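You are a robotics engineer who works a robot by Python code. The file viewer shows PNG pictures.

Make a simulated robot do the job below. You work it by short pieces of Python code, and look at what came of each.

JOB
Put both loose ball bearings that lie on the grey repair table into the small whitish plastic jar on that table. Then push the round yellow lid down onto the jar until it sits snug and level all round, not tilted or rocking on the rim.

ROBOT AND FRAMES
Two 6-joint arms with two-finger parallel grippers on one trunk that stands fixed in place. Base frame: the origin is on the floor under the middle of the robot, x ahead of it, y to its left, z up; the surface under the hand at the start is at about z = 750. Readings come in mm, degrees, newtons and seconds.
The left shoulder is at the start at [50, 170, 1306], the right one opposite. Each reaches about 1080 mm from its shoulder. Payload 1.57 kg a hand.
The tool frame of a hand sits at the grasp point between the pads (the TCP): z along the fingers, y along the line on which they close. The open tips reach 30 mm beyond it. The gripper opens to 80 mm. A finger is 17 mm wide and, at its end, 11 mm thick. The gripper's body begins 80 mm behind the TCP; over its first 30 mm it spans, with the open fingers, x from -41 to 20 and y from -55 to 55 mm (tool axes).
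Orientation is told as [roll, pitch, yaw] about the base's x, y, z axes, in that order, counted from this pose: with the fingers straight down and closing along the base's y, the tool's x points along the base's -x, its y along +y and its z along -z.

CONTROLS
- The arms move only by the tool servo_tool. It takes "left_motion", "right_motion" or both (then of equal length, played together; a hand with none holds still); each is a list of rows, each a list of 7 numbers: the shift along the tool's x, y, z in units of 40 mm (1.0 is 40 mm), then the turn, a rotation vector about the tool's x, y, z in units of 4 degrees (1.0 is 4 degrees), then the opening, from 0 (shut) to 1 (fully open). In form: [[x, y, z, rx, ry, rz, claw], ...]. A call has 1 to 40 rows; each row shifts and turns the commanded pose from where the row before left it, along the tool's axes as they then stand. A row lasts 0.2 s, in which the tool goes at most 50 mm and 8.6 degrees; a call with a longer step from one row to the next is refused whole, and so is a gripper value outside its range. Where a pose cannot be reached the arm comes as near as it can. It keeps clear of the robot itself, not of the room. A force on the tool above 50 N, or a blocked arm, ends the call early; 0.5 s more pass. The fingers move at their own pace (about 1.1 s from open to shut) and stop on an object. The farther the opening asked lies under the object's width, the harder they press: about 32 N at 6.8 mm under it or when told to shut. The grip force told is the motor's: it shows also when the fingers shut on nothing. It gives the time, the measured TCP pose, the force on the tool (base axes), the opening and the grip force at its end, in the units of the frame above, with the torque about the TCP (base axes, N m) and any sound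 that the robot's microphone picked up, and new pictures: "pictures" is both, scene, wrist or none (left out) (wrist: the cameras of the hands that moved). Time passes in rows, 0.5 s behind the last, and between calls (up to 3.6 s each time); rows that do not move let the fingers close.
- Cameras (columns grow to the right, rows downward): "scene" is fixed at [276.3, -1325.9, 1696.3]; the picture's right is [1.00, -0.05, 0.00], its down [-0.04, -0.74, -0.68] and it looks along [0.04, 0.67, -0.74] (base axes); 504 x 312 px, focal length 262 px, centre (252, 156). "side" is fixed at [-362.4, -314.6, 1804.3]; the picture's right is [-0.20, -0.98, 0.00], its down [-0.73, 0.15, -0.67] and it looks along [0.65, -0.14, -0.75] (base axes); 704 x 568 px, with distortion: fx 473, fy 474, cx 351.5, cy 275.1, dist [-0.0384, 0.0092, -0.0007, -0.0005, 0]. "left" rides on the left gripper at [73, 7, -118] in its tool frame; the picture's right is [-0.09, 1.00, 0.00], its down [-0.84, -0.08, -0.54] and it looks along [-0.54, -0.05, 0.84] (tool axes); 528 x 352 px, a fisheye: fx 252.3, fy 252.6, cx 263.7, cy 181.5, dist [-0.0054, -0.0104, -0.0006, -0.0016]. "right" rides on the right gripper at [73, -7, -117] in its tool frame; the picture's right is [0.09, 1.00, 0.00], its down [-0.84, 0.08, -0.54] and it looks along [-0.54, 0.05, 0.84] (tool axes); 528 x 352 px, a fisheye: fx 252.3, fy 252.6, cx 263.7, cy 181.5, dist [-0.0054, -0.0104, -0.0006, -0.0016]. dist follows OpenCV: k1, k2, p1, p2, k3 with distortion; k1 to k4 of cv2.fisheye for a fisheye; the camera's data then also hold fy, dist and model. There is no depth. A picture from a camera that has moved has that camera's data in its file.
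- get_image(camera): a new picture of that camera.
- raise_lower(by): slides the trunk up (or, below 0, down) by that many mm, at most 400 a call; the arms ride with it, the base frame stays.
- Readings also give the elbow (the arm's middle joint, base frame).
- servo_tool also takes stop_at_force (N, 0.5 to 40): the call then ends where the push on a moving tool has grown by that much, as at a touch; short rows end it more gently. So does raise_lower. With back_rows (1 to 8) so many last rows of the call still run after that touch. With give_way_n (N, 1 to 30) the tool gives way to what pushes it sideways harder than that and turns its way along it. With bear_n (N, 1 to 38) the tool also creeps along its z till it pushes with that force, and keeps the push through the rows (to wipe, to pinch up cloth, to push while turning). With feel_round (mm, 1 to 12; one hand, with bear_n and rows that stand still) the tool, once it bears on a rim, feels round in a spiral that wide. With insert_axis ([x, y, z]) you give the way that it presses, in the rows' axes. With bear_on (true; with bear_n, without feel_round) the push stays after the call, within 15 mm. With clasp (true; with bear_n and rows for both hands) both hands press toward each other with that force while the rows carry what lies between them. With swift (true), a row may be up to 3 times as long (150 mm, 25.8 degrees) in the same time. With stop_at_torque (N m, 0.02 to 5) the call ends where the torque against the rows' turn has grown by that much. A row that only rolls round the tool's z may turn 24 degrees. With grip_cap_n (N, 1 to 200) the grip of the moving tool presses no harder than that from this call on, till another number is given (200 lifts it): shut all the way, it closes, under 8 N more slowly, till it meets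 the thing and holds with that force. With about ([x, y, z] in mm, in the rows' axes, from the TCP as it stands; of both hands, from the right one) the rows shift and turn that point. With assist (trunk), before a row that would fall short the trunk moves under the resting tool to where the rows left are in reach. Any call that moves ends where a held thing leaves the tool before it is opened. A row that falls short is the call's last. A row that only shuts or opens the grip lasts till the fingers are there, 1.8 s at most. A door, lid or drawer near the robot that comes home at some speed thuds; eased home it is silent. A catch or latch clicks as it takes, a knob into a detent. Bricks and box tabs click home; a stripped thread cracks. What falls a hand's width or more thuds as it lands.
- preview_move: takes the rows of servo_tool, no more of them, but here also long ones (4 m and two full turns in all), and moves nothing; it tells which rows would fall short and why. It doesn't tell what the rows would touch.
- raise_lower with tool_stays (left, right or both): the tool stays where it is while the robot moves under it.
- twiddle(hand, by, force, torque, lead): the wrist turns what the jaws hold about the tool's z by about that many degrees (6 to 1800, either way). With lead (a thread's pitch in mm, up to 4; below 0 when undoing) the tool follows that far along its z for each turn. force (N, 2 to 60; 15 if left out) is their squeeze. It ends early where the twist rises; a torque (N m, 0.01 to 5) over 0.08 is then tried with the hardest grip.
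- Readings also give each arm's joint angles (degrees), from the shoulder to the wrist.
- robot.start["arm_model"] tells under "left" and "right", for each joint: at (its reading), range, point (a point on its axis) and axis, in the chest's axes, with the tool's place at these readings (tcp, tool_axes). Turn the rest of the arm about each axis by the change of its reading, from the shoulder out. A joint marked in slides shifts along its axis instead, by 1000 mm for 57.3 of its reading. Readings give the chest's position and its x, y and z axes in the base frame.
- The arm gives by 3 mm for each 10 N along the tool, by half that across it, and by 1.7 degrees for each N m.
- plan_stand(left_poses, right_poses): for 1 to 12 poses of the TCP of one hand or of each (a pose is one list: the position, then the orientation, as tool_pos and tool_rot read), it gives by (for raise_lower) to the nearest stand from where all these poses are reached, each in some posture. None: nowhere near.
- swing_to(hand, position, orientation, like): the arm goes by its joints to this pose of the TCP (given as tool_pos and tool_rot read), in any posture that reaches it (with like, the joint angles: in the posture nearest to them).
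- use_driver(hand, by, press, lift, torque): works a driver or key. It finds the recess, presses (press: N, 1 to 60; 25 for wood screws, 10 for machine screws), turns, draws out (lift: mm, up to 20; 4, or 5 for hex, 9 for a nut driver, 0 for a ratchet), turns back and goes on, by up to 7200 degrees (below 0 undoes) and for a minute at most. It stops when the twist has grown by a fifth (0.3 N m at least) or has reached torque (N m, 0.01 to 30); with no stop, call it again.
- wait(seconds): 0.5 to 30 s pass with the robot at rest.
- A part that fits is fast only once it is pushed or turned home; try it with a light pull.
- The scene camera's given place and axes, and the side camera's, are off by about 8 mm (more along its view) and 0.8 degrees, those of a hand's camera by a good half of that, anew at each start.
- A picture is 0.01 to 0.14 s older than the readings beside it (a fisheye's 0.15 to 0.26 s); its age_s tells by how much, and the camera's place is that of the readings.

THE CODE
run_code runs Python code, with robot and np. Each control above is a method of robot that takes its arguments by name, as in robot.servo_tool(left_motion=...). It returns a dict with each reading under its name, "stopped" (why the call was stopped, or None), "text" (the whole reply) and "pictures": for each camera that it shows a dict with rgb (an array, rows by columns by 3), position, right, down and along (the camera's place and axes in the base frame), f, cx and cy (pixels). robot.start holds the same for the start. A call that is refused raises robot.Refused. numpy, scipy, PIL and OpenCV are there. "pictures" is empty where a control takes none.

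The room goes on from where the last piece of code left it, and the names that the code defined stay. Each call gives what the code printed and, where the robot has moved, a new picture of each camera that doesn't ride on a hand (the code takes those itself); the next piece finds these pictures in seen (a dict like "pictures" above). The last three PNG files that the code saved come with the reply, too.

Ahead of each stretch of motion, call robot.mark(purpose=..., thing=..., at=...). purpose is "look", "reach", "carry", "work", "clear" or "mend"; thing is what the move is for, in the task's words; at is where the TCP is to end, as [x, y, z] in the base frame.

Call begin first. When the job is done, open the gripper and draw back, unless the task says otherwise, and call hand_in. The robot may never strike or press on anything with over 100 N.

Request:
begin()

```text
The code runs in /workdir/runs/start0.
time_s: 0.0
left_tool_pos: [793.3, 169.5, 1084.9]
left_tool_rot: [0.0, 0.0, 0.1]
left_wrist_force: [0.6, 0.2, 0.0]
left_moment: [0.04, 0.03, 0.03]
left_width: 80.3
left_finger_force: 0.0
left_joint angles: [0.0, 0.0, 9.3, 10.3, 0.0, -90.0, 0.0]
left_elbow: [693.0, 168.9, 1306.2]
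right_tool_pos: [398.2, -488.1, 1085.2]
right_tool_rot: [-0.1, 0.0, -0.1]
right_wrist_force: [1.0, 1.3, 0.4]
right_moment: [0.0, 0.02, -0.02]
right_width: 79.8
right_finger_force: 0.0
right_joint angles: [42.6, 0.0, 2.0, 2.0, 0.0, -90.0, -42.6]
right_elbow: [321.8, -422.0, 1309.9]
trunk travel left (down, up): [-811.0, 159.0]
chest position: [0.6, -0.1, 1305.6]
chest axes: [[1.0, 0.0, -0.0004], [0.0, 1.0, 0.0004], [0.0004, -0.0004, 1.0]]
at 0 s; pictures: scene, side
```

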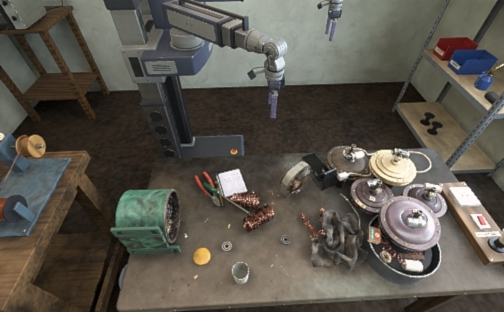

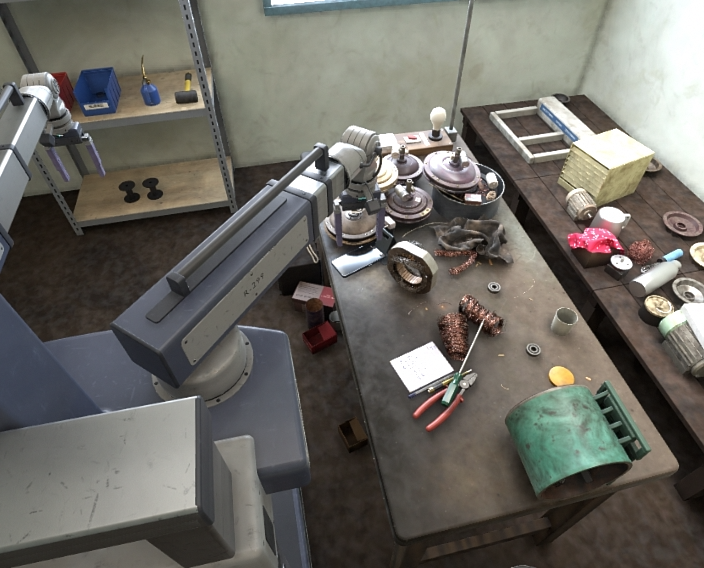

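```python
import cv2, json
from PIL import Image
print(robot.start.keys())
print(robot.start['arm_model'])
P={}
for c in ['scene','side','right','left']:
    r=robot.get_image(camera=c)
    P[c]=r['pictures'][c]
    print(c,{k:v for k,v in P[c].items() if k!='rgb'})
def crop(p,x0,y0,x1,y1,s,name):
    im=Image.fromarray(np.asarray(p['rgb']).astype(np.uint8)).crop((x0,y0,x1,y1)).resize(((x1-x0)*s,(y1-y0)*s),Image.BICUBIC); im.save(name)
crop(P['scene'],180,220,310,300,8,'a.png')
crop(P['side'],470,270,610,400,7,'b.png')
crop(P['right'],0,0,528,352,2,'c.png')
```

```text
dict_keys(['stopped', 'text', 'time_s', 'left_tool_pos', 'left_tool_rot', 'left_wrist_force', 'left_moment', 'left_width', 'left_finger_force', 'left_joint angles', 'left_elbow', 'right_tool_pos', 'right_tool_rot', 'right_wrist_force', 'right_moment', 'right_width', 'right_finger_force', 'right_joint angles', 'right_elbow', 'trunk travel left (down, up)', 'chest position', 'chest axes', 'pictures', 'arm_model'])
{'left': {'at': [0.0, 0.0, 9.29, 10.33, 0.0, -90.0, 0.0], 'range': [[-107.0, 107.0], [0.0, 0.0], [0.0, 14.0], [0.0, 14.0], [-164.0, 164.0], [-115.0, 115.0], [-172.0, 172.0]], 'point': [[49.5, 170.5, -109.4], [49.5, 170.6, 0.6], [491.7, 170.6, 0.8], [692.0, 170.6, 0.9], [692.0, 170.6, 0.9], [792.0, 170.6, 0.9], [792.0, 170.5, -64.1]], 'axis': [[-0.0004, 0.0004, 1.0], [0.0, 0.0, 0.0], [1.0, 0.0, 0.0004], [1.0, 0.0, 0.0004], [-1.0, 0.0, -0.0004], [0.0, -1.0, 0.0004], [-0.0004, 0.0004, 1.0]], 'slides': [False, False, True, True, False, False, False], 'tcp': [792.1, 170.5, -219.1], 'tool_axes': [[-1.0, 0.0, -0.0004], [0.0, 1.0, -0.0004], [0.0004, -0.0004, -1.0]]}, 'right': {'at': [42.6, 0.0, 2.03, 2.03, -0.02, -89.97, -42.59], 'range': [[-107.0, 107.0], [0.0, 0.0], [0.0, 14.0], [0.0, 14.0], [-164.0, 164.0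], [-115.0, 115.0], [-172.0, 172.0]], 'point': [[49.5, -169.5, -109.2], [49.5, -169.4, 0.8], [281.6, -382.9, 1.0], [322.3, -420.4, 1.0], [322.3, -420.4, 1.0], [396.0, -488.0, 1.1], [396.0, -488.1, -63.9]], 'axis': [[0.0004, -0.0004, -1.0], [0.0, 0.0, 0.0], [0.7361, -0.6769, 0.0006], [0.7361, -0.6769, 0.0006], [0.7361, -0.6769, 0.0006], [-0.6769, -0.7361, 0.0005], [0.0006, -0.0012, -1.0]], 'slides': [False, False, True, True, False, False, False], 'tcp': [396.1, -488.3, -218.9], 'tool_axes': [[-1.0, 0.0003, -0.0006], [0.0002, 1.0, -0.0012], [0.0006, -0.0012, -1.0]]}}
scene {'position': array([  276.3, -1325.9,  1696.3]), 'right': array([ 0.9985, -0.0541,  0.    ]), 'down': array([-0.0399, -0.7366, -0.6751]), 'along': array([ 0.0366,  0.6741, -0.7377]), 'f': 261.6, 'cx': 252.0, 'cy': 156.0, 'age_s': 0.039}
side {'position': array([-362.4, -314.6, 1804.3]), 'right': array([-0.2046, -0.9788,  0.    ]), 'down': array([-0.7294,  0.1525, -0.6669]), 'along': array([ 0.6527, -0.1365, -0.7452]), 'f': 473.0, 'cx': 351.5, 'cy': 275.1, 'fy': 474.0, 'dist': array([-0.0384,  0.0092, -0.0007, -0.0005,  0.    ]), 'model': 'radial', 'age_s': 0.038}
right {'position': array([ 323.6, -495.7, 1202.7]), 'right': array([-0.0919,  0.9958,  0.0012]), 'down': array([0.8367, 0.0765, 0.5424]), 'along': array([ 0.54  ,  0.0509, -0.8401]), 'f': 252.3, 'cx': 263.7, 'cy': 181.5, 'fy': 252.6, 'dist': array([-0.0054, -0.0104, -0.0006, -0.0016]), 'model': 'fisheye', 'age_s': 0.205}
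left {'position': array([ 721. ,  176. , 1203.2]), 'right': array([0.0918, 0.9957, 0.0011]), 'down': array([ 0.837 , -0.0778,  0.5418]), 'along': array([ 0.5395, -0.0487, -0.8406]), 'f': 252.3, 'cx': 263.7, 'cy': 181.5, 'fy': 252.6, 'dist': array([-0.0054, -0.0104, -0.0006, -0.0016]), 'model': 'fisheye', 'age_s': 0.202}
at 0 s; pictures: a.png, b.png, c.png
```

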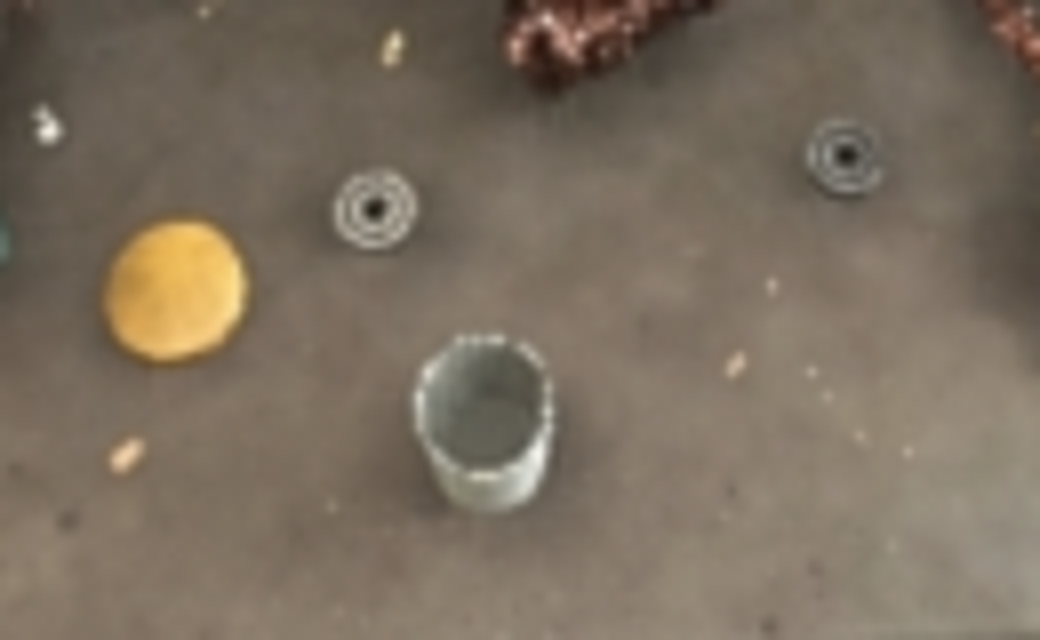

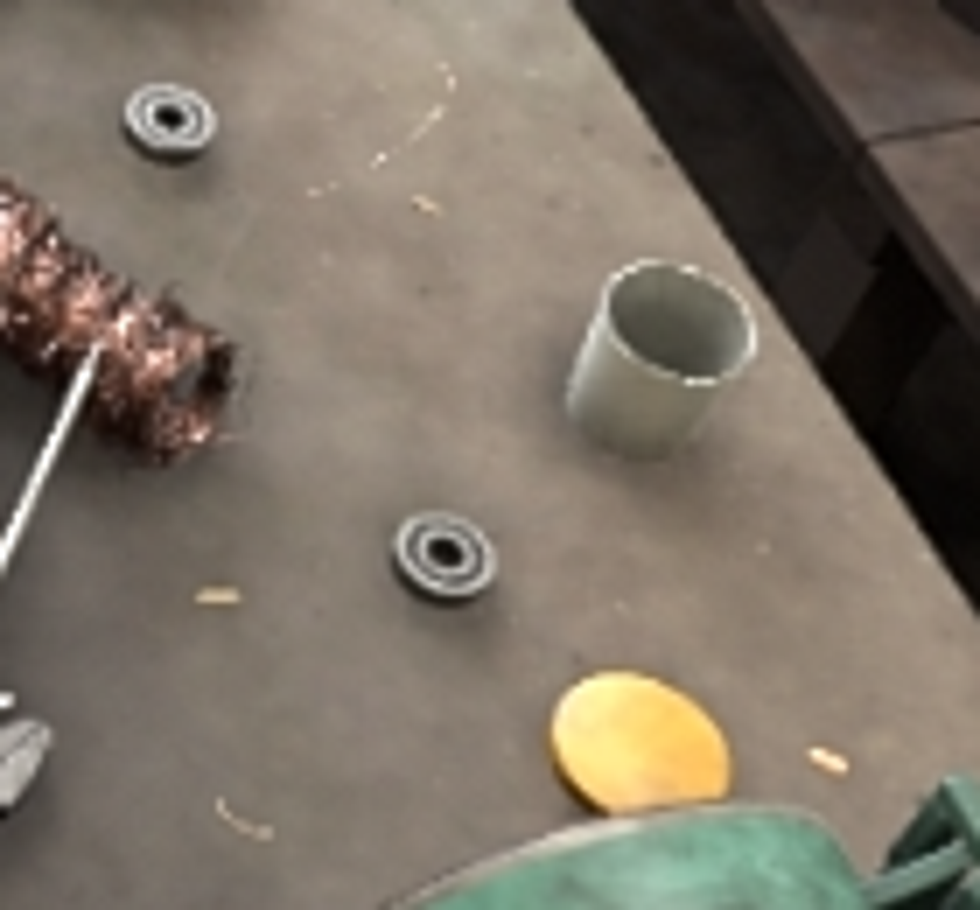

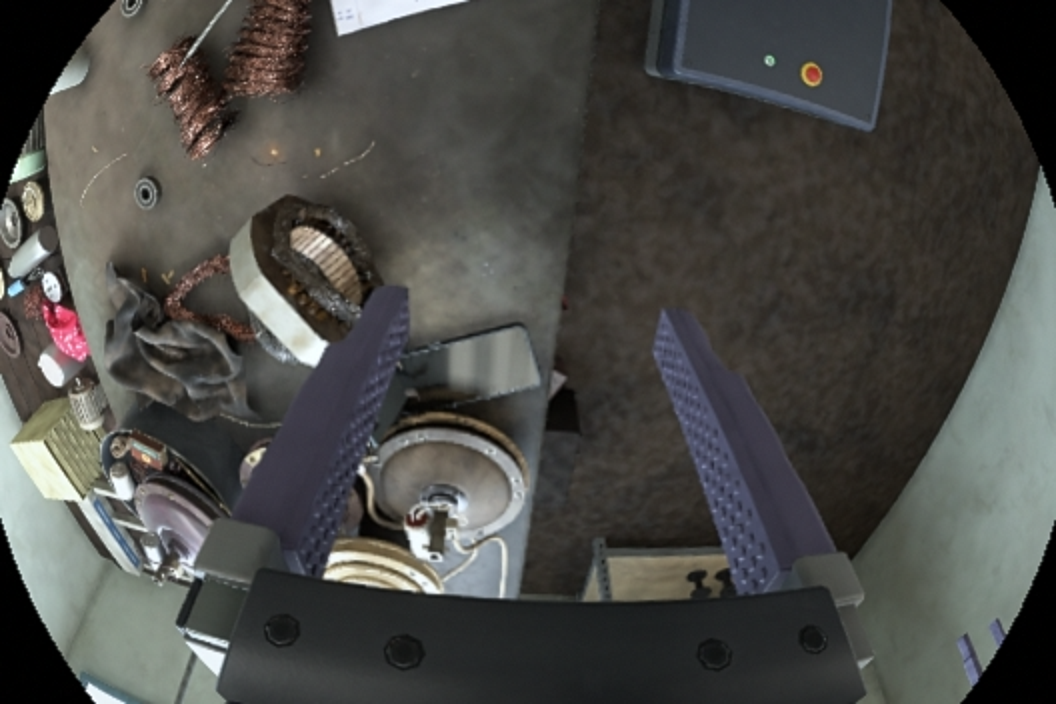

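```python
from scipy.spatial.transform import Rotation as Rot
from scipy.optimize import least_squares
np.set_printoptions(precision=2,suppress=True)
def Kof(p): return np.array([[p['f'],0,p['cx']],[0,p.get('fy',p['f']),p['cy']],[0,0,1.]])
def Rc(p): return np.array([p['right'],p['down'],p['along']]).T
def ray(p,u,v):
    K=Kof(p); pt=np.array([[[u,v]]],float)
    m=p.get('model')
    if m=='fisheye': n=cv2.fisheye.undistortPoints(pt,K,np.array(p['dist'],float))[0,0]
    elif m: n=cv2.undistortPoints(pt,K,np.array(p['dist'],float))[0,0]
    else: n=np.array([(u-p['cx'])/K[0,0],(v-p['cy'])/K[1,1]])
    d=Rc(p)@np.array([n[0],n[1],1.]); return np.array(p['position'],float),d/np.linalg.norm(d)
def proj(p,X):
    X=np.atleast_2d(np.array(X,float)); c=(X-np.array(p['position']))@Rc(p); K=Kof(p); m=p.get('model')
    if m=='fisheye':
        r=np.hypot(c[:,0],c[:,1]); th=np.arctan2(r,c[:,2]); k=p['dist']
        td=th*(1+k[0]*th**2+k[1]*th**4+k[2]*th**6+k[3]*th**8); s=td/np.maximum(r,1e-9)
        return np.c_[K[0,0]*c[:,0]*s+K[0,2],K[1,1]*c[:,1]*s+K[1,2]]
    d=np.array(p['dist'],float) if m else np.zeros(5)
    return cv2.projectPoints(c.reshape(-1,1,3),np.zeros(3),np.zeros(3),K,d)[0][:,0]
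def onz(p,u,v,z):
    o,d=ray(p,u,v); return o+d*(z-o[2])/d[2]
def tri(obs):
    A=np.zeros((3,3));b=np.zeros(3);rs=[]
    for p,u,v in obs:
        o,d=ray(p,u,v);M=np.eye(3)-np.outer(d,d);A+=M;b+=M@o;rs.append((M,o))
    X=np.linalg.solve(A,b);return X,[round(float(np.linalg.norm(M@(X-o))),1) for M,o in rs]
sc=lambda x,y:(P['scene'],180+x/8-.5,220+y/8-.5)
sd=lambda x,y:(P['side'],470+x/7-.5,270+y/7-.5)
rt=lambda x,y:(P['right'],x/2-.5,y/2-.5)
for n,o in dict(b1=[sc(375,208),sd(445,552)],b2=[sc(846,155),sd(170,117)],b2r=[sc(846,155),sd(170,117),rt(145,193)],jar=[sc(484,407),sd(680,322)],lid=[sc(176,290),sd(642,745)],chip=[sc(126,455),sd(828,760)],chip2=[sc(393,48),sd(218,597)],chip3=[sc(736,364),sd(426,206)]).items():
    print(n,*tri(o),[onz(*x,755) for x in o])
print(np.linalg.norm(onz(*sc(333,208),760)-onz(*sc(418,208),760)))
print(np.linalg.norm(onz(*sc(417,407),810)-onz(*sc(552,407),810)))
print(np.linalg.norm(onz(*sc(104,290),760)-onz(*sc(249,290),760)))
crop(P['side'],380,230,704,520,4,'b.png')
crop(P['scene'],90,150,390,312,4,'a.png')
```

```text
b1 [ 202.78 -915.64  764.09] [1.8, 1.8] [array([ 203.56, -910.59,  755.  ]), array([ 206.04, -921.65,  755.  ])]
b2 [ 423.6  -900.82  762.89] [0.8, 0.8] [array([ 425.54, -896.71,  755.  ]), array([ 428.7 , -905.48,  755.  ])]
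b2r [ 424.87 -900.68  761.92] [0.9, 1.6, 1.7] [array([ 425.54, -896.71,  755.  ]), array([ 428.7 , -905.48,  755.  ]), array([ 428.12, -906.69,  755.  ])]
jar [  252.51 -1022.66   810.98] [1.1, 1.1] [array([  252.01, -1002.8 ,   755.  ]), array([  286.04, -1063.05,   755.  ])]
lid [ 113.53 -948.65  762.98] [2.4, 2.4] [array([ 114.2 , -944.06,  755.  ]), array([ 115.01, -954.7 ,  755.  ])]
chip [   96.46 -1016.     756.06] [2.3, 2.3] [array([   98.19, -1014.43,   755.  ]), array([   94.98, -1017.89,   755.  ])]
chip2 [ 209.3  -829.92  752.36] [2.3, 2.3] [array([ 211.41, -829.89,  755.  ]), array([ 205.65, -829.56,  755.  ])]
chip3 [ 363.29 -990.26  753.88] [0.4, 0.4] [array([ 363.51, -990.44,  755.  ]), array([ 362.14, -989.66,  755.  ])]
39.25685332752206
55.35142319855178
65.1874787119469
at 0 s; pictures: b.png, a.png
```

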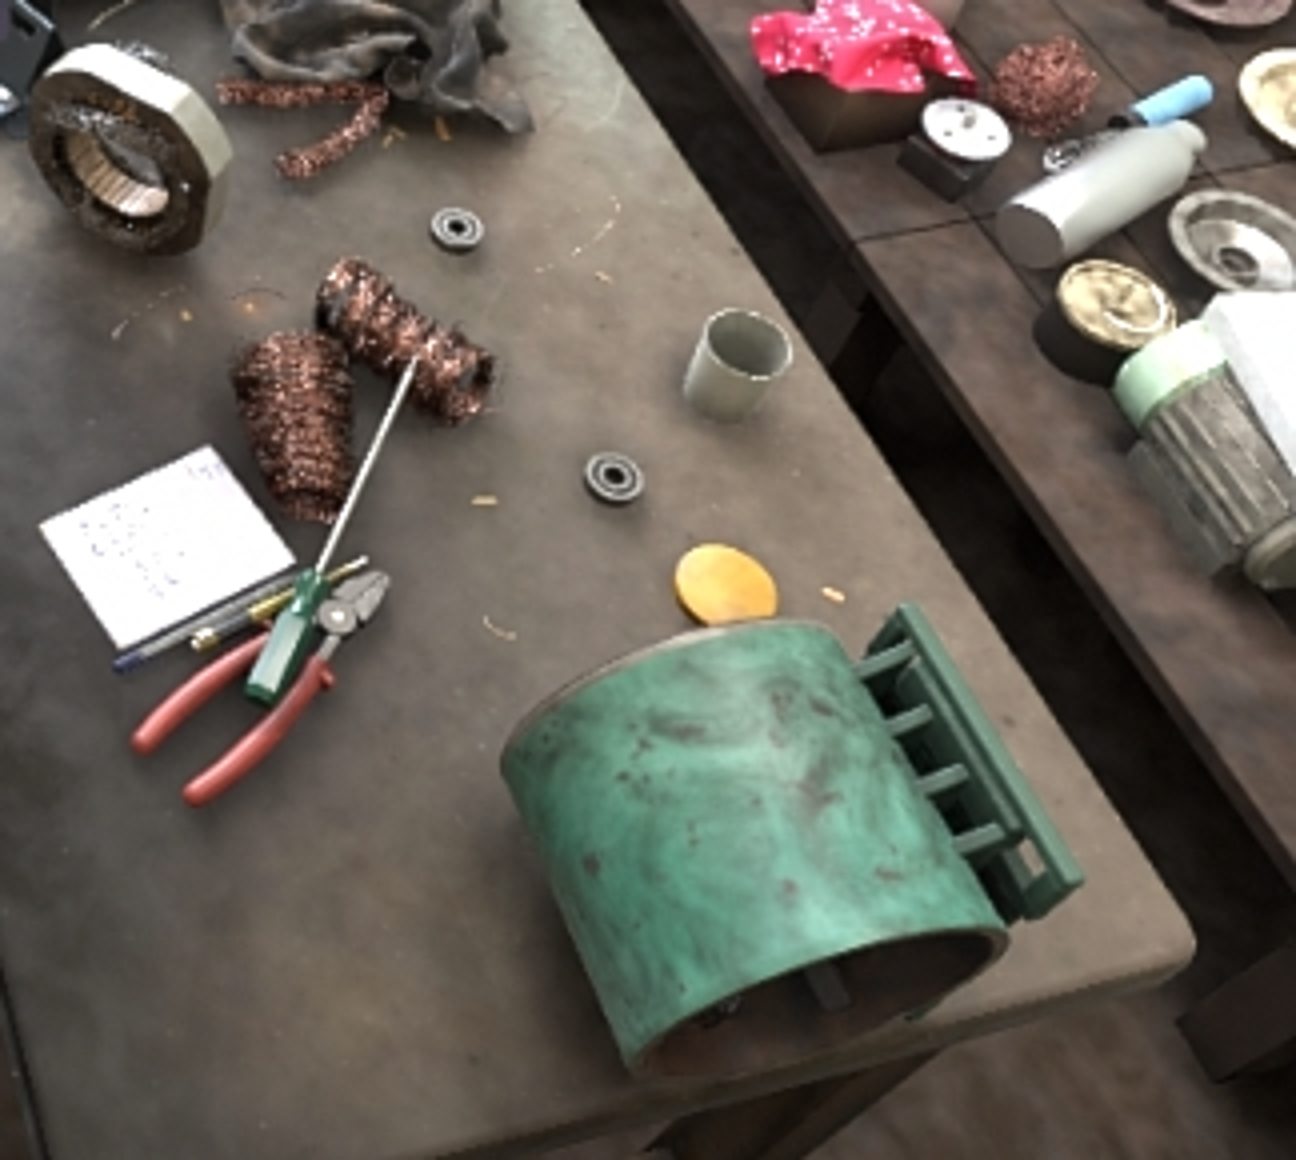

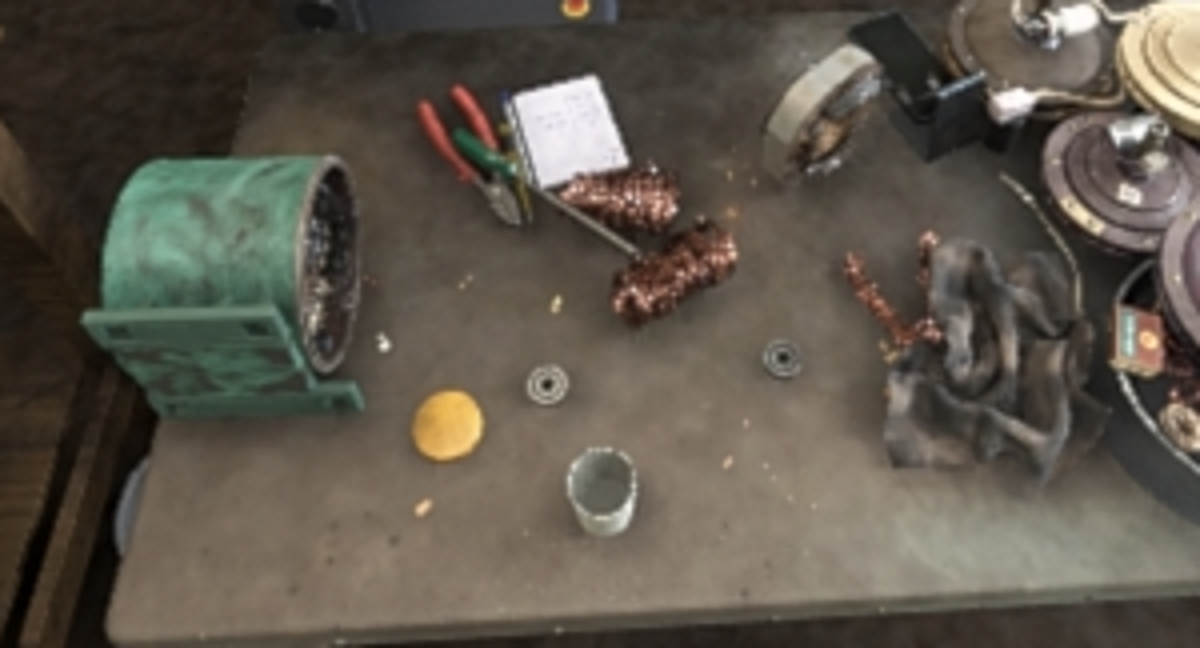

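```python
R0=np.diag([-1.,1,-1])
def Rof(rot): return Rot.from_euler('xyz',rot,degrees=True).as_matrix()@R0
def rows_from(poses,p0,Rm0):
    rows=[];p=np.array(p0,float);Rm=Rm0
    for q,Rq,g in poses:
        d=Rm.T@(np.array(q)-p)/40; rv=Rot.from_matrix(Rm.T@Rq).as_rotvec(degrees=True)/4
        rows.append([*map(float,d),*map(float,rv),float(g)]);p=np.array(q,float);Rm=Rq
    return rows
S=robot.start
def line(p0,r0,p1,r1,g0,g1,n,ease=True):
    Ra,Rb=Rof(r0),Rof(r1);rv=Rot.from_matrix(Rb@Ra.T).as_rotvec();out=[]
    for i in range(1,n+1):
        t=i/n; s=(1-np.cos(np.pi*t))/2 if ease else t
        out.append((np.array(p0)+(np.array(p1)-np.array(p0))*s,Rot.from_rotvec(rv*s).as_matrix()@Ra,g0+(g1-g0)*s))
    return out
rows=rows_from(line(S['right_tool_pos'],S['right_tool_rot'],[424,-900,860],[0,0,-75],1,1,18),S['right_tool_pos'],Rof(S['right_tool_rot']))
print(robot.preview_move(right_motion=rows)['text'])
for pose in [[424,-900,782,0,0,-75],[252,-1023,850,0,0,-75],[252,-1033,850,0,0,-75],[113,-949,782,0,0,-75]]:
    print(robot.plan_stand(right_poses=[pose])['text'])
sc4=lambda x,y:(P['scene'],90+x/4-.5,150+y/4-.5)
sd4=lambda x,y:(P['side'],380+x/4-.5,230+y/4-.5)
print(tri([sc4(272,307),sd4(908,603)]),tri([sc4(85,312),sd4(1082,878)]))
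print(onz(*sc4(362,405),753),onz(*sc4(358,250),770),onz(*sc4(300,250),930),onz(*sc4(335,157),870))
crop(P['left'],0,0,528,352,2,'c.png')
crop(P['scene'],100,0,360,170,5,'a.png')
```

```text
right hand would fall short: row 2, 3, 4, 5, 6, 7, 8, 9, 10, 11, 12, 13, 14, 15, 16, 17 (row 2: the arm can't take that pose from this posture; short by 11.0 mm and 2.0 degrees; no clear posture reaches the last pose from here; with assist the robot looks for a place from which the rows are in reach)
by: None
by: None
by: None
by: None
(array([   0.82, -923.1 ,  946.95]), [2.9, 2.9]) (array([-145.07, -921.33,  948.61]), [5.5, 5.5])
[  33.64 -920.43  753.  ] [  13.2  -767.83  770.  ] [  10.58 -861.62  930.  ] [   5.99 -724.76  870.  ]
at 0 s; pictures: scene, side, c.png, a.png
```

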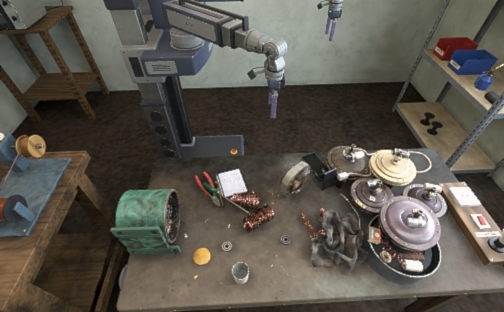

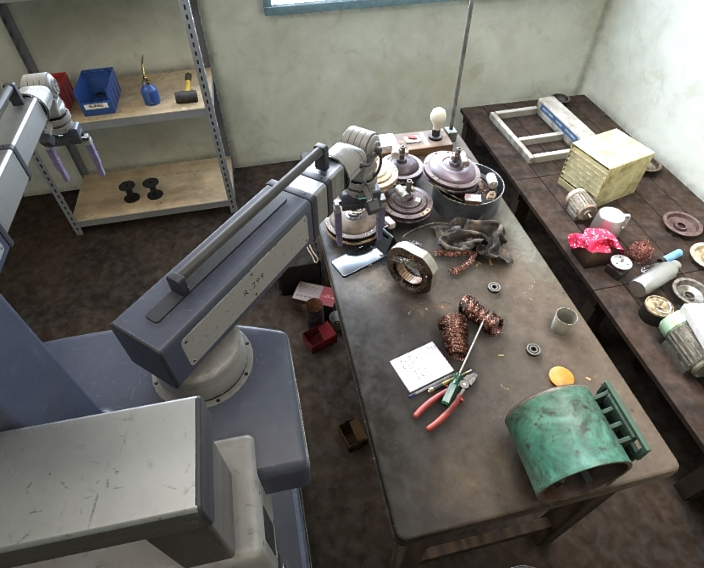

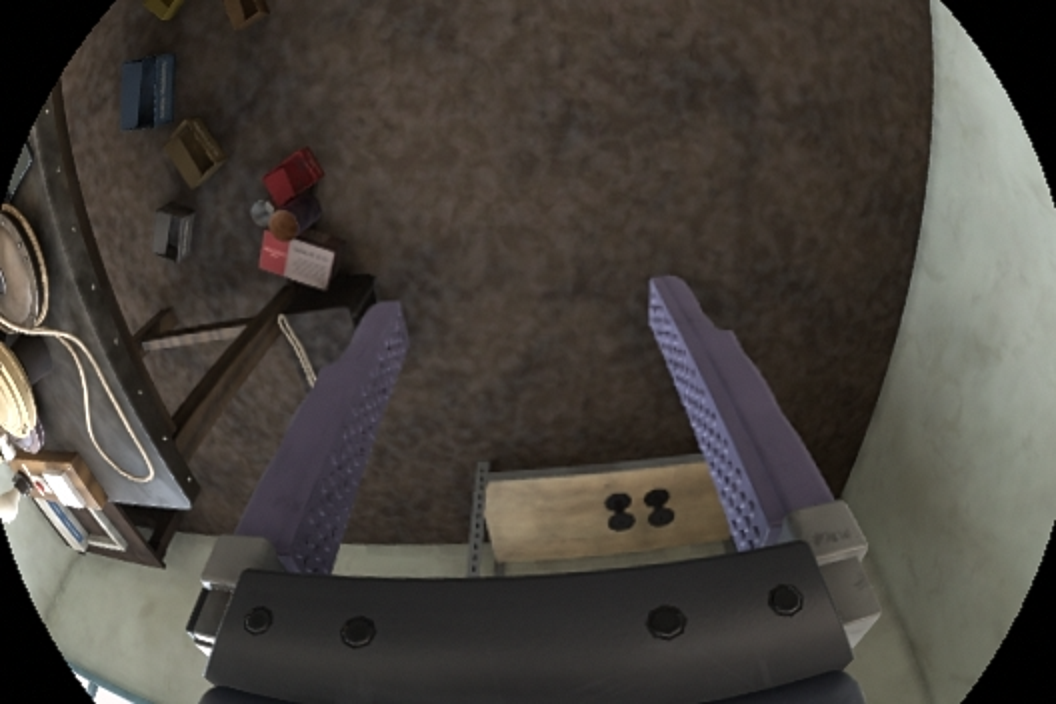

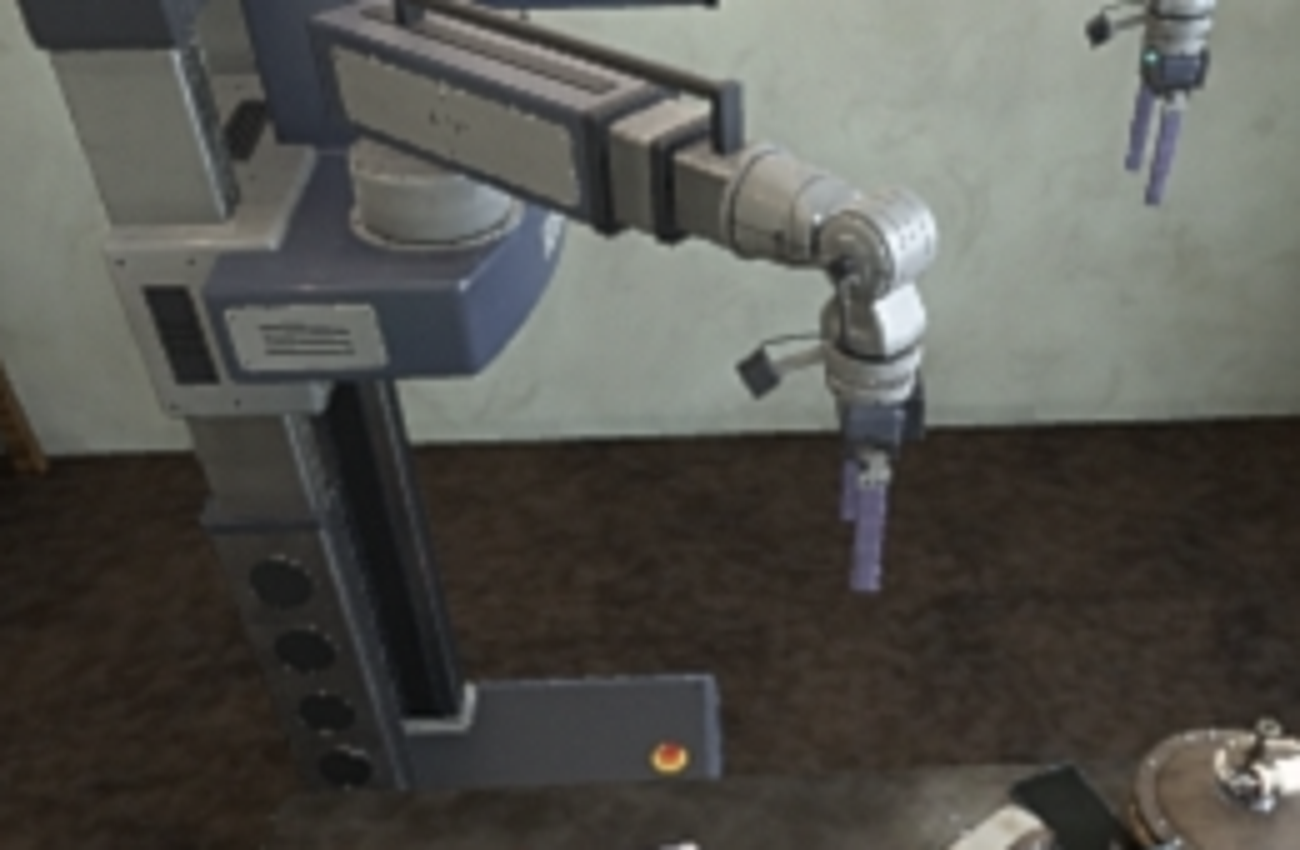

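```python
p0=S['right_tool_pos'];r0=S['right_tool_rot']
def pv(p1,r1,n=18):
    rows=rows_from(line(p0,r0,p1,r1,1,1,n),p0,Rof(r0))
    print(p1,r1,robot.preview_move(right_motion=rows)['text'])
pv([424,-900,1085],[0,0,-75]);pv([252,-1023,1085],[0,0,-75]);pv([252,-1033,1085],[0,0,-75]);pv([252,-1043,1085],[0,0,-75]);pv([113,-949,1085],[0,0,-75])
for dz in [5,10,20,50,100]: pv([398.2,-488.1,1085-dz],[0,0,0],6)
for dz in [5,10,20,50,100,300]:
    rows=[[0,0,dz/400,0,0,0,1]]*10
    print(dz,robot.preview_move(right_motion=rows,left_motion=rows)['text'])
for z in [1085,1060,1035,985,885,835,785]:
    print(z,robot.plan_stand(right_poses=[[424,-900,z,0,0,-75]])['text'])
```

```text
[424, -900, 1085] [0, 0, -75] every row is in reach
[252, -1023, 1085] [0, 0, -75] right hand would fall short: row 18 (row 18: joint 2, 3 at its end (1 is at the shoulder); short by 5.0 mm and 1.0 degrees; no clear posture reaches the last pose from here; with assist the robot looks for a place from which the rows are in reach)
[252, -1033, 1085] [0, 0, -75] right hand would fall short: row 17 (row 17: joint 2, 3 at its end (1 is at the shoulder); short by 13.0 mm and 2.0 degrees; no clear posture reaches the last pose from here; with assist the robot looks for a place from which the rows are in reach)
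[252, -1043, 1085] [0, 0, -75] right hand would fall short: row 16, 17, 18 (row 16: joint 2, 3 at its end (1 is at the shoulder); short by 11.0 mm and 1.0 degrees; no clear posture reaches the last pose from here; with assist the robot looks for a place from which the rows are in reach)
[113, -949, 1085] [0, 0, -75] every row is in reach
[398.2, -488.1, 1080] [0, 0, 0] every row is in reach
[398.2, -488.1, 1075] [0, 0, 0] right hand would fall short: row 3, 5 (row 3: the arm can't take that pose from this posture; short by 5.0 mm and 0.0 degrees; no clear posture reaches the last pose from here; with assist the robot looks for a place from which the rows are in reach)
[398.2, -488.1, 1065] [0, 0, 0] right hand would fall short: row 2, 3, 4, 5 (row 2: the arm can't take that pose from this posture; short by 5.0 mm and 0.0 degrees; no clear posture reaches the last pose from here; with assist the robot looks for a place from which the rows are in reach)
[398.2, -488.1, 1035] [0, 0, 0] right hand would fall short: row 1, 2, 3, 4, 5, 6 (row 1: the arm can't take that pose from this posture; short by 3.0 mm and 0.0 degrees; the last pose is in reach with the trunk moved by -50.0 mm; with assist the robot looks for a place from which the rows are in reach)
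[398.2, -488.1, 985] [0, 0, 0] right hand would fall short: row 1, 2, 3, 4, 5, 6 (row 1: the arm can't take that pose from this posture; short by 7.0 mm and 0.0 degrees; the last pose is in reach with the trunk moved by -100.0 mm; with assist the robot looks for a place from which the rows are in reach)
5 every row is in reach
10 left hand would fall short: row 3, 6 (row 3: the arm can't take that pose from this posture; short by 3.0 mm and 0.0 degrees; no clear posture reaches the last pose from here; with assist the robot looks for a place from which the rows are in reach)
right hand would fall short: row 3, 6 (row 3: the arm can't take that pose from this posture; short by 3.0 mm and 0.0 degrees; no clear posture reaches the last pose from here; with assist the robot looks for a place from which the rows are in reach)
20 left hand would fall short: row 2, 4, 6, 8, 10 (row 2: the arm can't take that pose from this posture; short by 4.0 mm and 0.0 degrees; no clear posture reaches the last pose from here; with assist the robot looks for a place from which the rows are in reach)
right hand would fall short: row 2, 4, 6, 8, 10 (row 2: the arm can't take that pose from this posture; short by 4.0 mm and 0.0 degrees; no clear posture reaches the last pose from here; with assist the robot looks for a place from which the rows are in reach)
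50 left hand would fall short: row 1, 2, 3, 4, 5, 6, 7, 8, 9, 10 (row 1: the arm can't take that pose from this posture; short by 5.0 mm and 0.0 degrees; the last pose is in reach with the trunk moved by -50.0 mm; with assist the robot looks for a place from which the rows are in reach)
right hand would fall short: row 1, 2, 3, 4, 5, 6, 7, 8, 9, 10 (row 1: the arm can't take that pose from this posture; short by 5.0 mm and 0.0 degrees; the last pose is in reach with the trunk moved by -50.0 mm; with assist the robot looks for a place from which the rows are in reach)
100 left hand would fall short: row 1, 2, 3, 4, 5, 6, 7, 8, 9, 10 (row 1: the arm can't take that pose from this posture; short by 10.0 mm and 0.0 degrees; the last pose is in reach with the trunk moved by -100.0 mm; with assist the robot looks for a place from which the rows are in reach)
right hand would fall short: row 1, 2, 3, 4, 5, 6, 7, 8, 9, 10 (row 1: the arm can't take that pose from this posture; short by 10.0 mm and 0.0 degrees; the last pose is in reach with the trunk moved by -100.0 mm; with assist the robot looks for a place from which the rows are in reach)
300 left hand would fall short: row 1, 2, 3, 4, 5, 6, 7, 8, 9, 10 (row 1: the arm can't take that pose from this posture; short by 30.0 mm and 0.0 degrees; the last pose is in reach with the trunk moved by -300.0 mm; with assist the robot looks for a place from which the rows are in reach)
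right hand would fall short: row 1, 2, 3, 4, 5, 6, 7, 8, 9, 10 (row 1: the arm can't take that pose from this posture; short by 30.0 mm and 0.0 degrees; the last pose is in reach with the trunk moved by -300.0 mm; with assist the robot looks for a place from which the rows are in reach)
1085 by: None
1060 by: None
1035 by: None
985 by: None
885 by: None
835 by: None
785 by: None
at 0 s; pictures: scene, side
```

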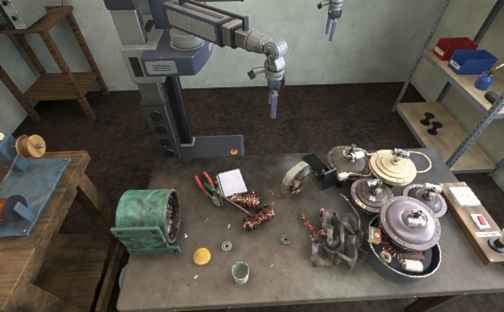

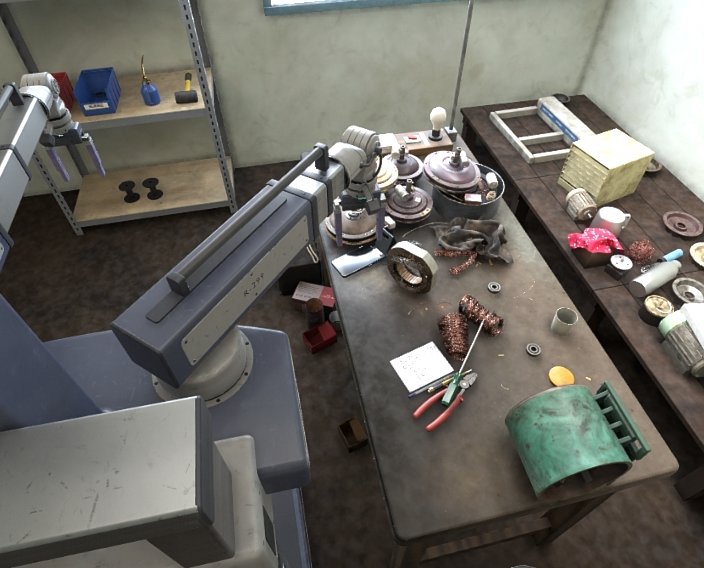

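```python
LOG=[];last=S
def show(r):
    global last; last=r
    print({k:r[k] for k in ['stopped','time_s','right_tool_pos','right_tool_rot','right_wrist_force','right_moment','right_width','right_finger_force','right_joint angles','chest position'] if k in r})
    extra=[l for l in r['text'].split('\n') if not l.startswith(('left_','right_','time_s','chest','trunk'))]
    if extra: print(extra)
def snap(tag):
    d={'tag':tag,'pos':np.array(last['right_tool_pos']),'rot':np.array(last['right_tool_rot']),'w':last['right_width']}
    for c in ['right','scene','side']:
        ps=[robot.get_image(camera=c)['pictures'][c] for _ in range(1)]
        d[c]=ps[0]
    LOG.append(d);return d
def go(p1,r1,g1,n,g0=None,**kw):
    p0=last['right_tool_pos'];r0=last['right_tool_rot']
    rows=rows_from(line(p0,r0,p1,r1,g1 if g0 is None else g0,g1,n),p0,Rof(r0))
    r=robot.servo_tool(right_motion=rows,**kw);show(r);return r
LOG.append({'tag':'start','pos':np.array(S['right_tool_pos']),'rot':np.array(S['right_tool_rot']),'w':S['right_width'],**{c:P[c] for c in ['right','scene','side']}})
robot.mark(purpose='reach',thing='first ball bearing',at=[424,-901,786])
r=go([424,-901,1055],[0,0,-76],0.72,18,g0=1)
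d=snap('over b2')
crop(d['right'],0,0,528,352,2,'c.png')
```

```text
{'stopped': None, 'time_s': 1.8, 'right_tool_pos': [399.3, -527.0, 1085.5], 'right_tool_rot': [0.0, 0.1, -6.9], 'right_wrist_force': [-0.2, 0.4, -0.1], 'right_moment': [-0.01, -0.01, 0.01], 'right_width': 76.9, 'right_finger_force': 0.1, 'right_joint angles': [45.5, 0.0, 2.8, 2.8, 0.0, -90.1, -38.5], 'chest position': [0.7, -0.1, 1305.6]}
["right hand out of reach, approached as far as the arm can: row 4 (row 4: the arm can't take that pose from this posture; short by 11.0 mm and 2.0 degrees)", "right joints allow a turn about the tool's z of: [210.0, -130.0]"]
at 2 s; pictures: scene, side, c.png
```

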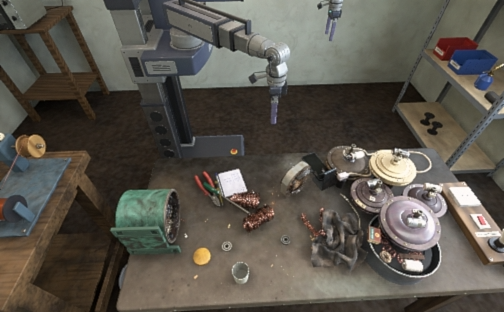

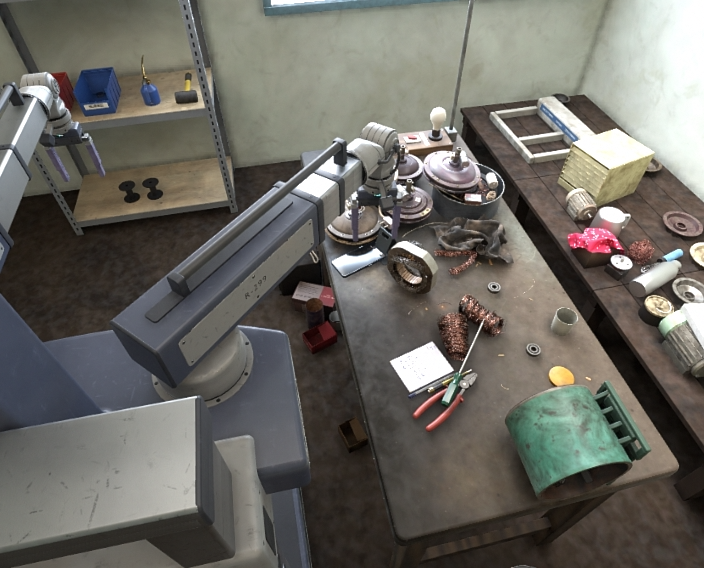

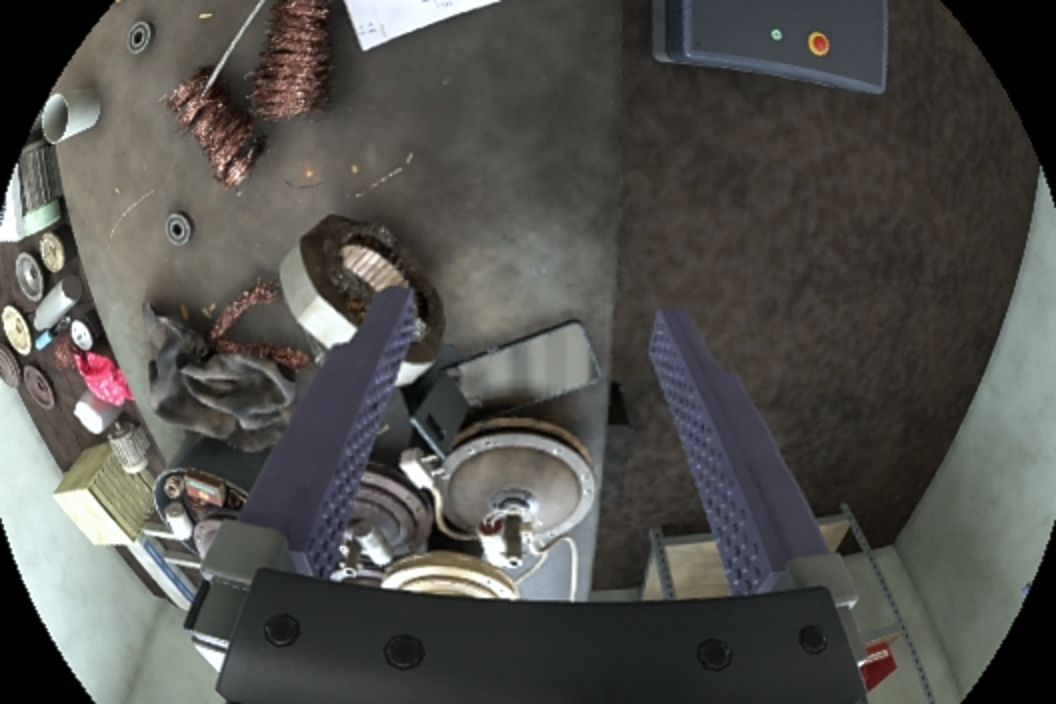

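```python
def lean_rot(xy,yaw,lean):
    # tool leaning outward along the arm by lean degrees
    a=np.radians(yaw); t=np.array([-np.sin(a),np.cos(a),0])
    Rm=Rot.from_rotvec(-t*np.radians(lean)).as_matrix()@Rot.from_euler('z',yaw,degrees=True).as_matrix()
    return Rot.from_matrix(Rm).as_euler('xyz',degrees=True)
def level_rows(xy,r1,g1,n,g0=None):
    p0=np.array(last['right_tool_pos']);r0=last['right_tool_rot']
    zw=p0[2]-220*Rof(r0)[2,2]
    ps=line(p0,r0,[xy[0],xy[1],p0[2]],r1,g1 if g0 is None else g0,g1,n)
    ps=[(np.array([q[0],q[1],zw+220*Rq[2,2]]),Rq,g) for q,Rq,g in ps]
    return rows_from(ps,p0,Rof(r0))
def lev(xy,r1,g1,n,g0=None,**kw):
    rows=level_rows(xy,r1,g1,n,g0)
    t=robot.preview_move(right_motion=rows)['text']
    if 'every row' not in t: print('NOT MOVED',t); return None
    r=robot.servo_tool(right_motion=rows,**kw);show(r);return r
r=lev([424,-901],[0,0,-76],0.72,15,g0=0.96)
d=snap('over b2')
crop(d['right'],0,0,528,352,2,'c.png')
```

```text
{'stopped': None, 'time_s': 5.3, 'right_tool_pos': [421.0, -900.7, 1084.4], 'right_tool_rot': [-0.1, -0.1, -76.0], 'right_wrist_force': [0.0, 0.7, 0.8], 'right_moment': [-0.03, -0.02, -0.01], 'right_width': 57.4, 'right_finger_force': 0.2, 'right_joint angles': [63.0, 0.0, 12.0, 12.0, -0.1, -89.9, 13.0], 'chest position': [0.1, -1.6, 1306.2]}
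["right joints allow a turn about the tool's z of: [160.0, -180.0]"]
at 5 s; pictures: scene, side, c.png
```

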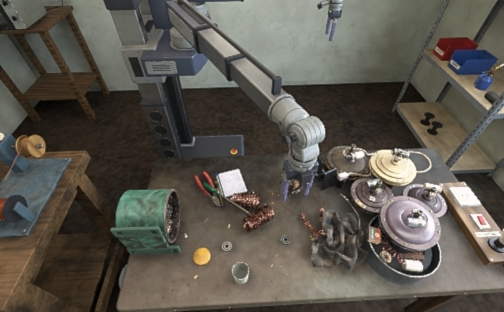

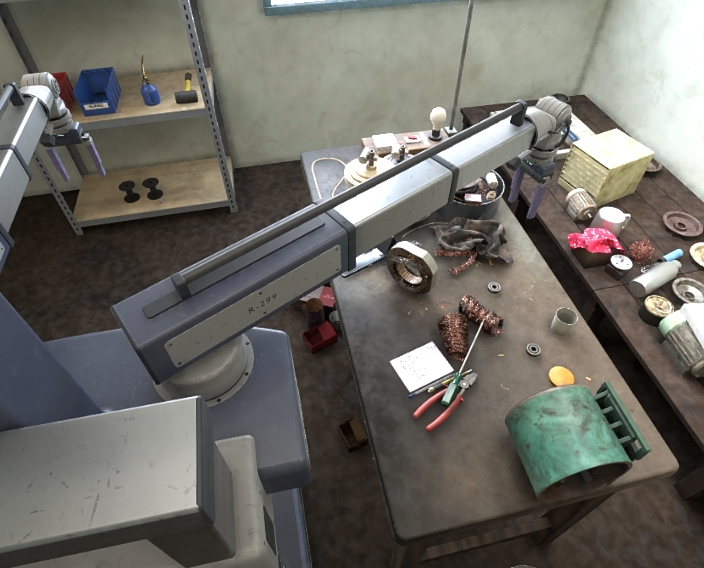

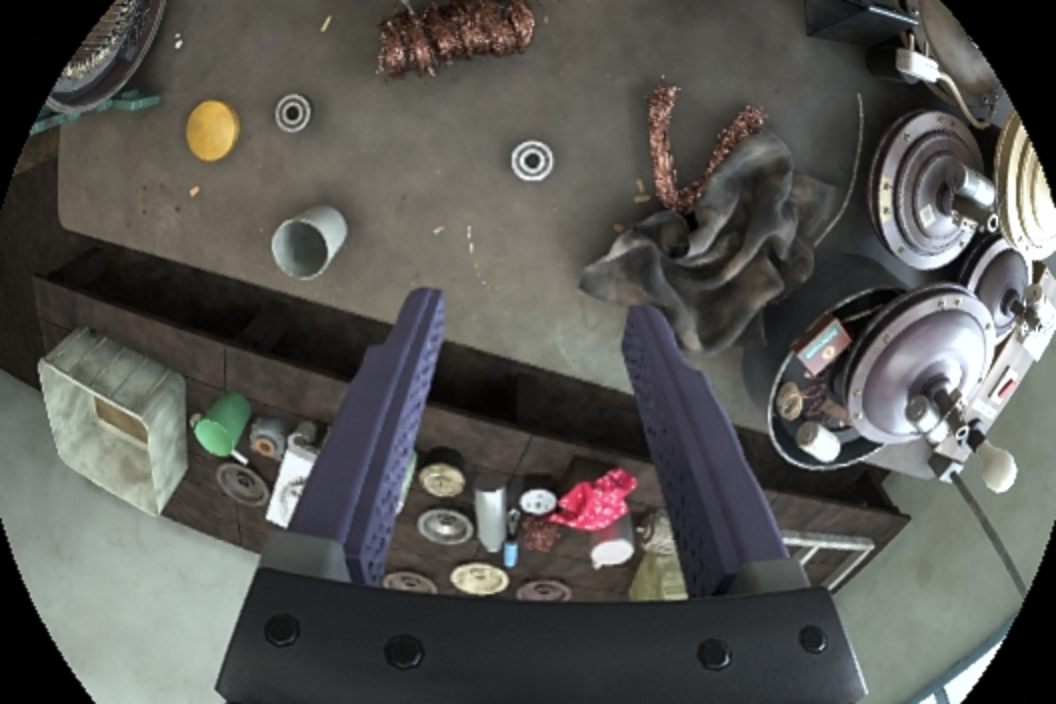

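```python
def W(i,x,y,s=2): return (LOG[i]['right'],x/s-.5,y/s-.5)
print('b2',tri([W(0,145,193),W(1,178,229),W(2,532,160)]),onz(*W(2,532,160),762))
print('b1',tri([W(1,139,37),W(2,293,112)]),onz(*W(2,293,112),762))
print('jar',tri([W(1,55,118),W(2,300,249)]),onz(*W(2,300,249),811))
print('lid',onz(*W(2,210,130),762))
print('platform',tri([(P['scene'],193,57),(P['side'],306,462)]))
print('edge',onz(P['side'],325,250,752),onz(P['side'],395,535,752))
print('stator top',tri([(P['scene'],297,167),(P['side'],422,250)]))
```

```text
b2 (array([ 426.41, -901.35,  761.47]), [0.5, 0.5, 0.5]) [ 425.87 -901.36  762.  ]
b1 (array([ 203.31, -915.47,  762.42]), [0.3, 0.3]) [ 202.8  -915.64  762.  ]
jar (array([  253.5 , -1023.84,   810.32]), [0.2, 0.2]) [  253.52 -1023.6    811.  ]
lid [ 112.4  -948.17  762.  ]
platform (array([  -4.82, -269.43, 1119.5 ]), [97.0, 97.0])
edge [ 679.38 -447.62  752.  ] [-146.74 -449.59  752.  ]
stator top (array([ 481.98, -680.2 ,  907.83]), [7.9, 7.9])
at 5 s; pictures: none, as the robot has not moved
```

```python
print('platform',tri([(P['scene'],193,57),(P['side'],288,335)]))
robot.mark(purpose='reach',thing='first ball bearing',at=[426,-901,783])
r=robot.raise_lower(by=-255);show(r)
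d=snap('near b2')
crop(d['right'],0,0,528,352,2,'c.png')
crop(d['right'],190,90,350,190,7,'b.png')
```

```text
platform (array([  87.06, -301.26, 1179.79]), [6.2, 6.2])
{'stopped': None, 'time_s': 8.7, 'right_tool_pos': [421.9, -900.5, 829.0], 'right_tool_rot': [0.0, -0.1, -75.9], 'right_wrist_force': [-0.8, -0.6, -0.1], 'right_moment': [0.02, 0.0, 0.02], 'right_width': 57.4, 'right_finger_force': 0.0, 'right_joint angles': [63.0, 0.0, 12.0, 12.0, -0.1, -89.8, 12.9], 'chest position': [1.0, -0.7, 1049.7]}
at 9 s; pictures: scene, side, c.png, b.png
```

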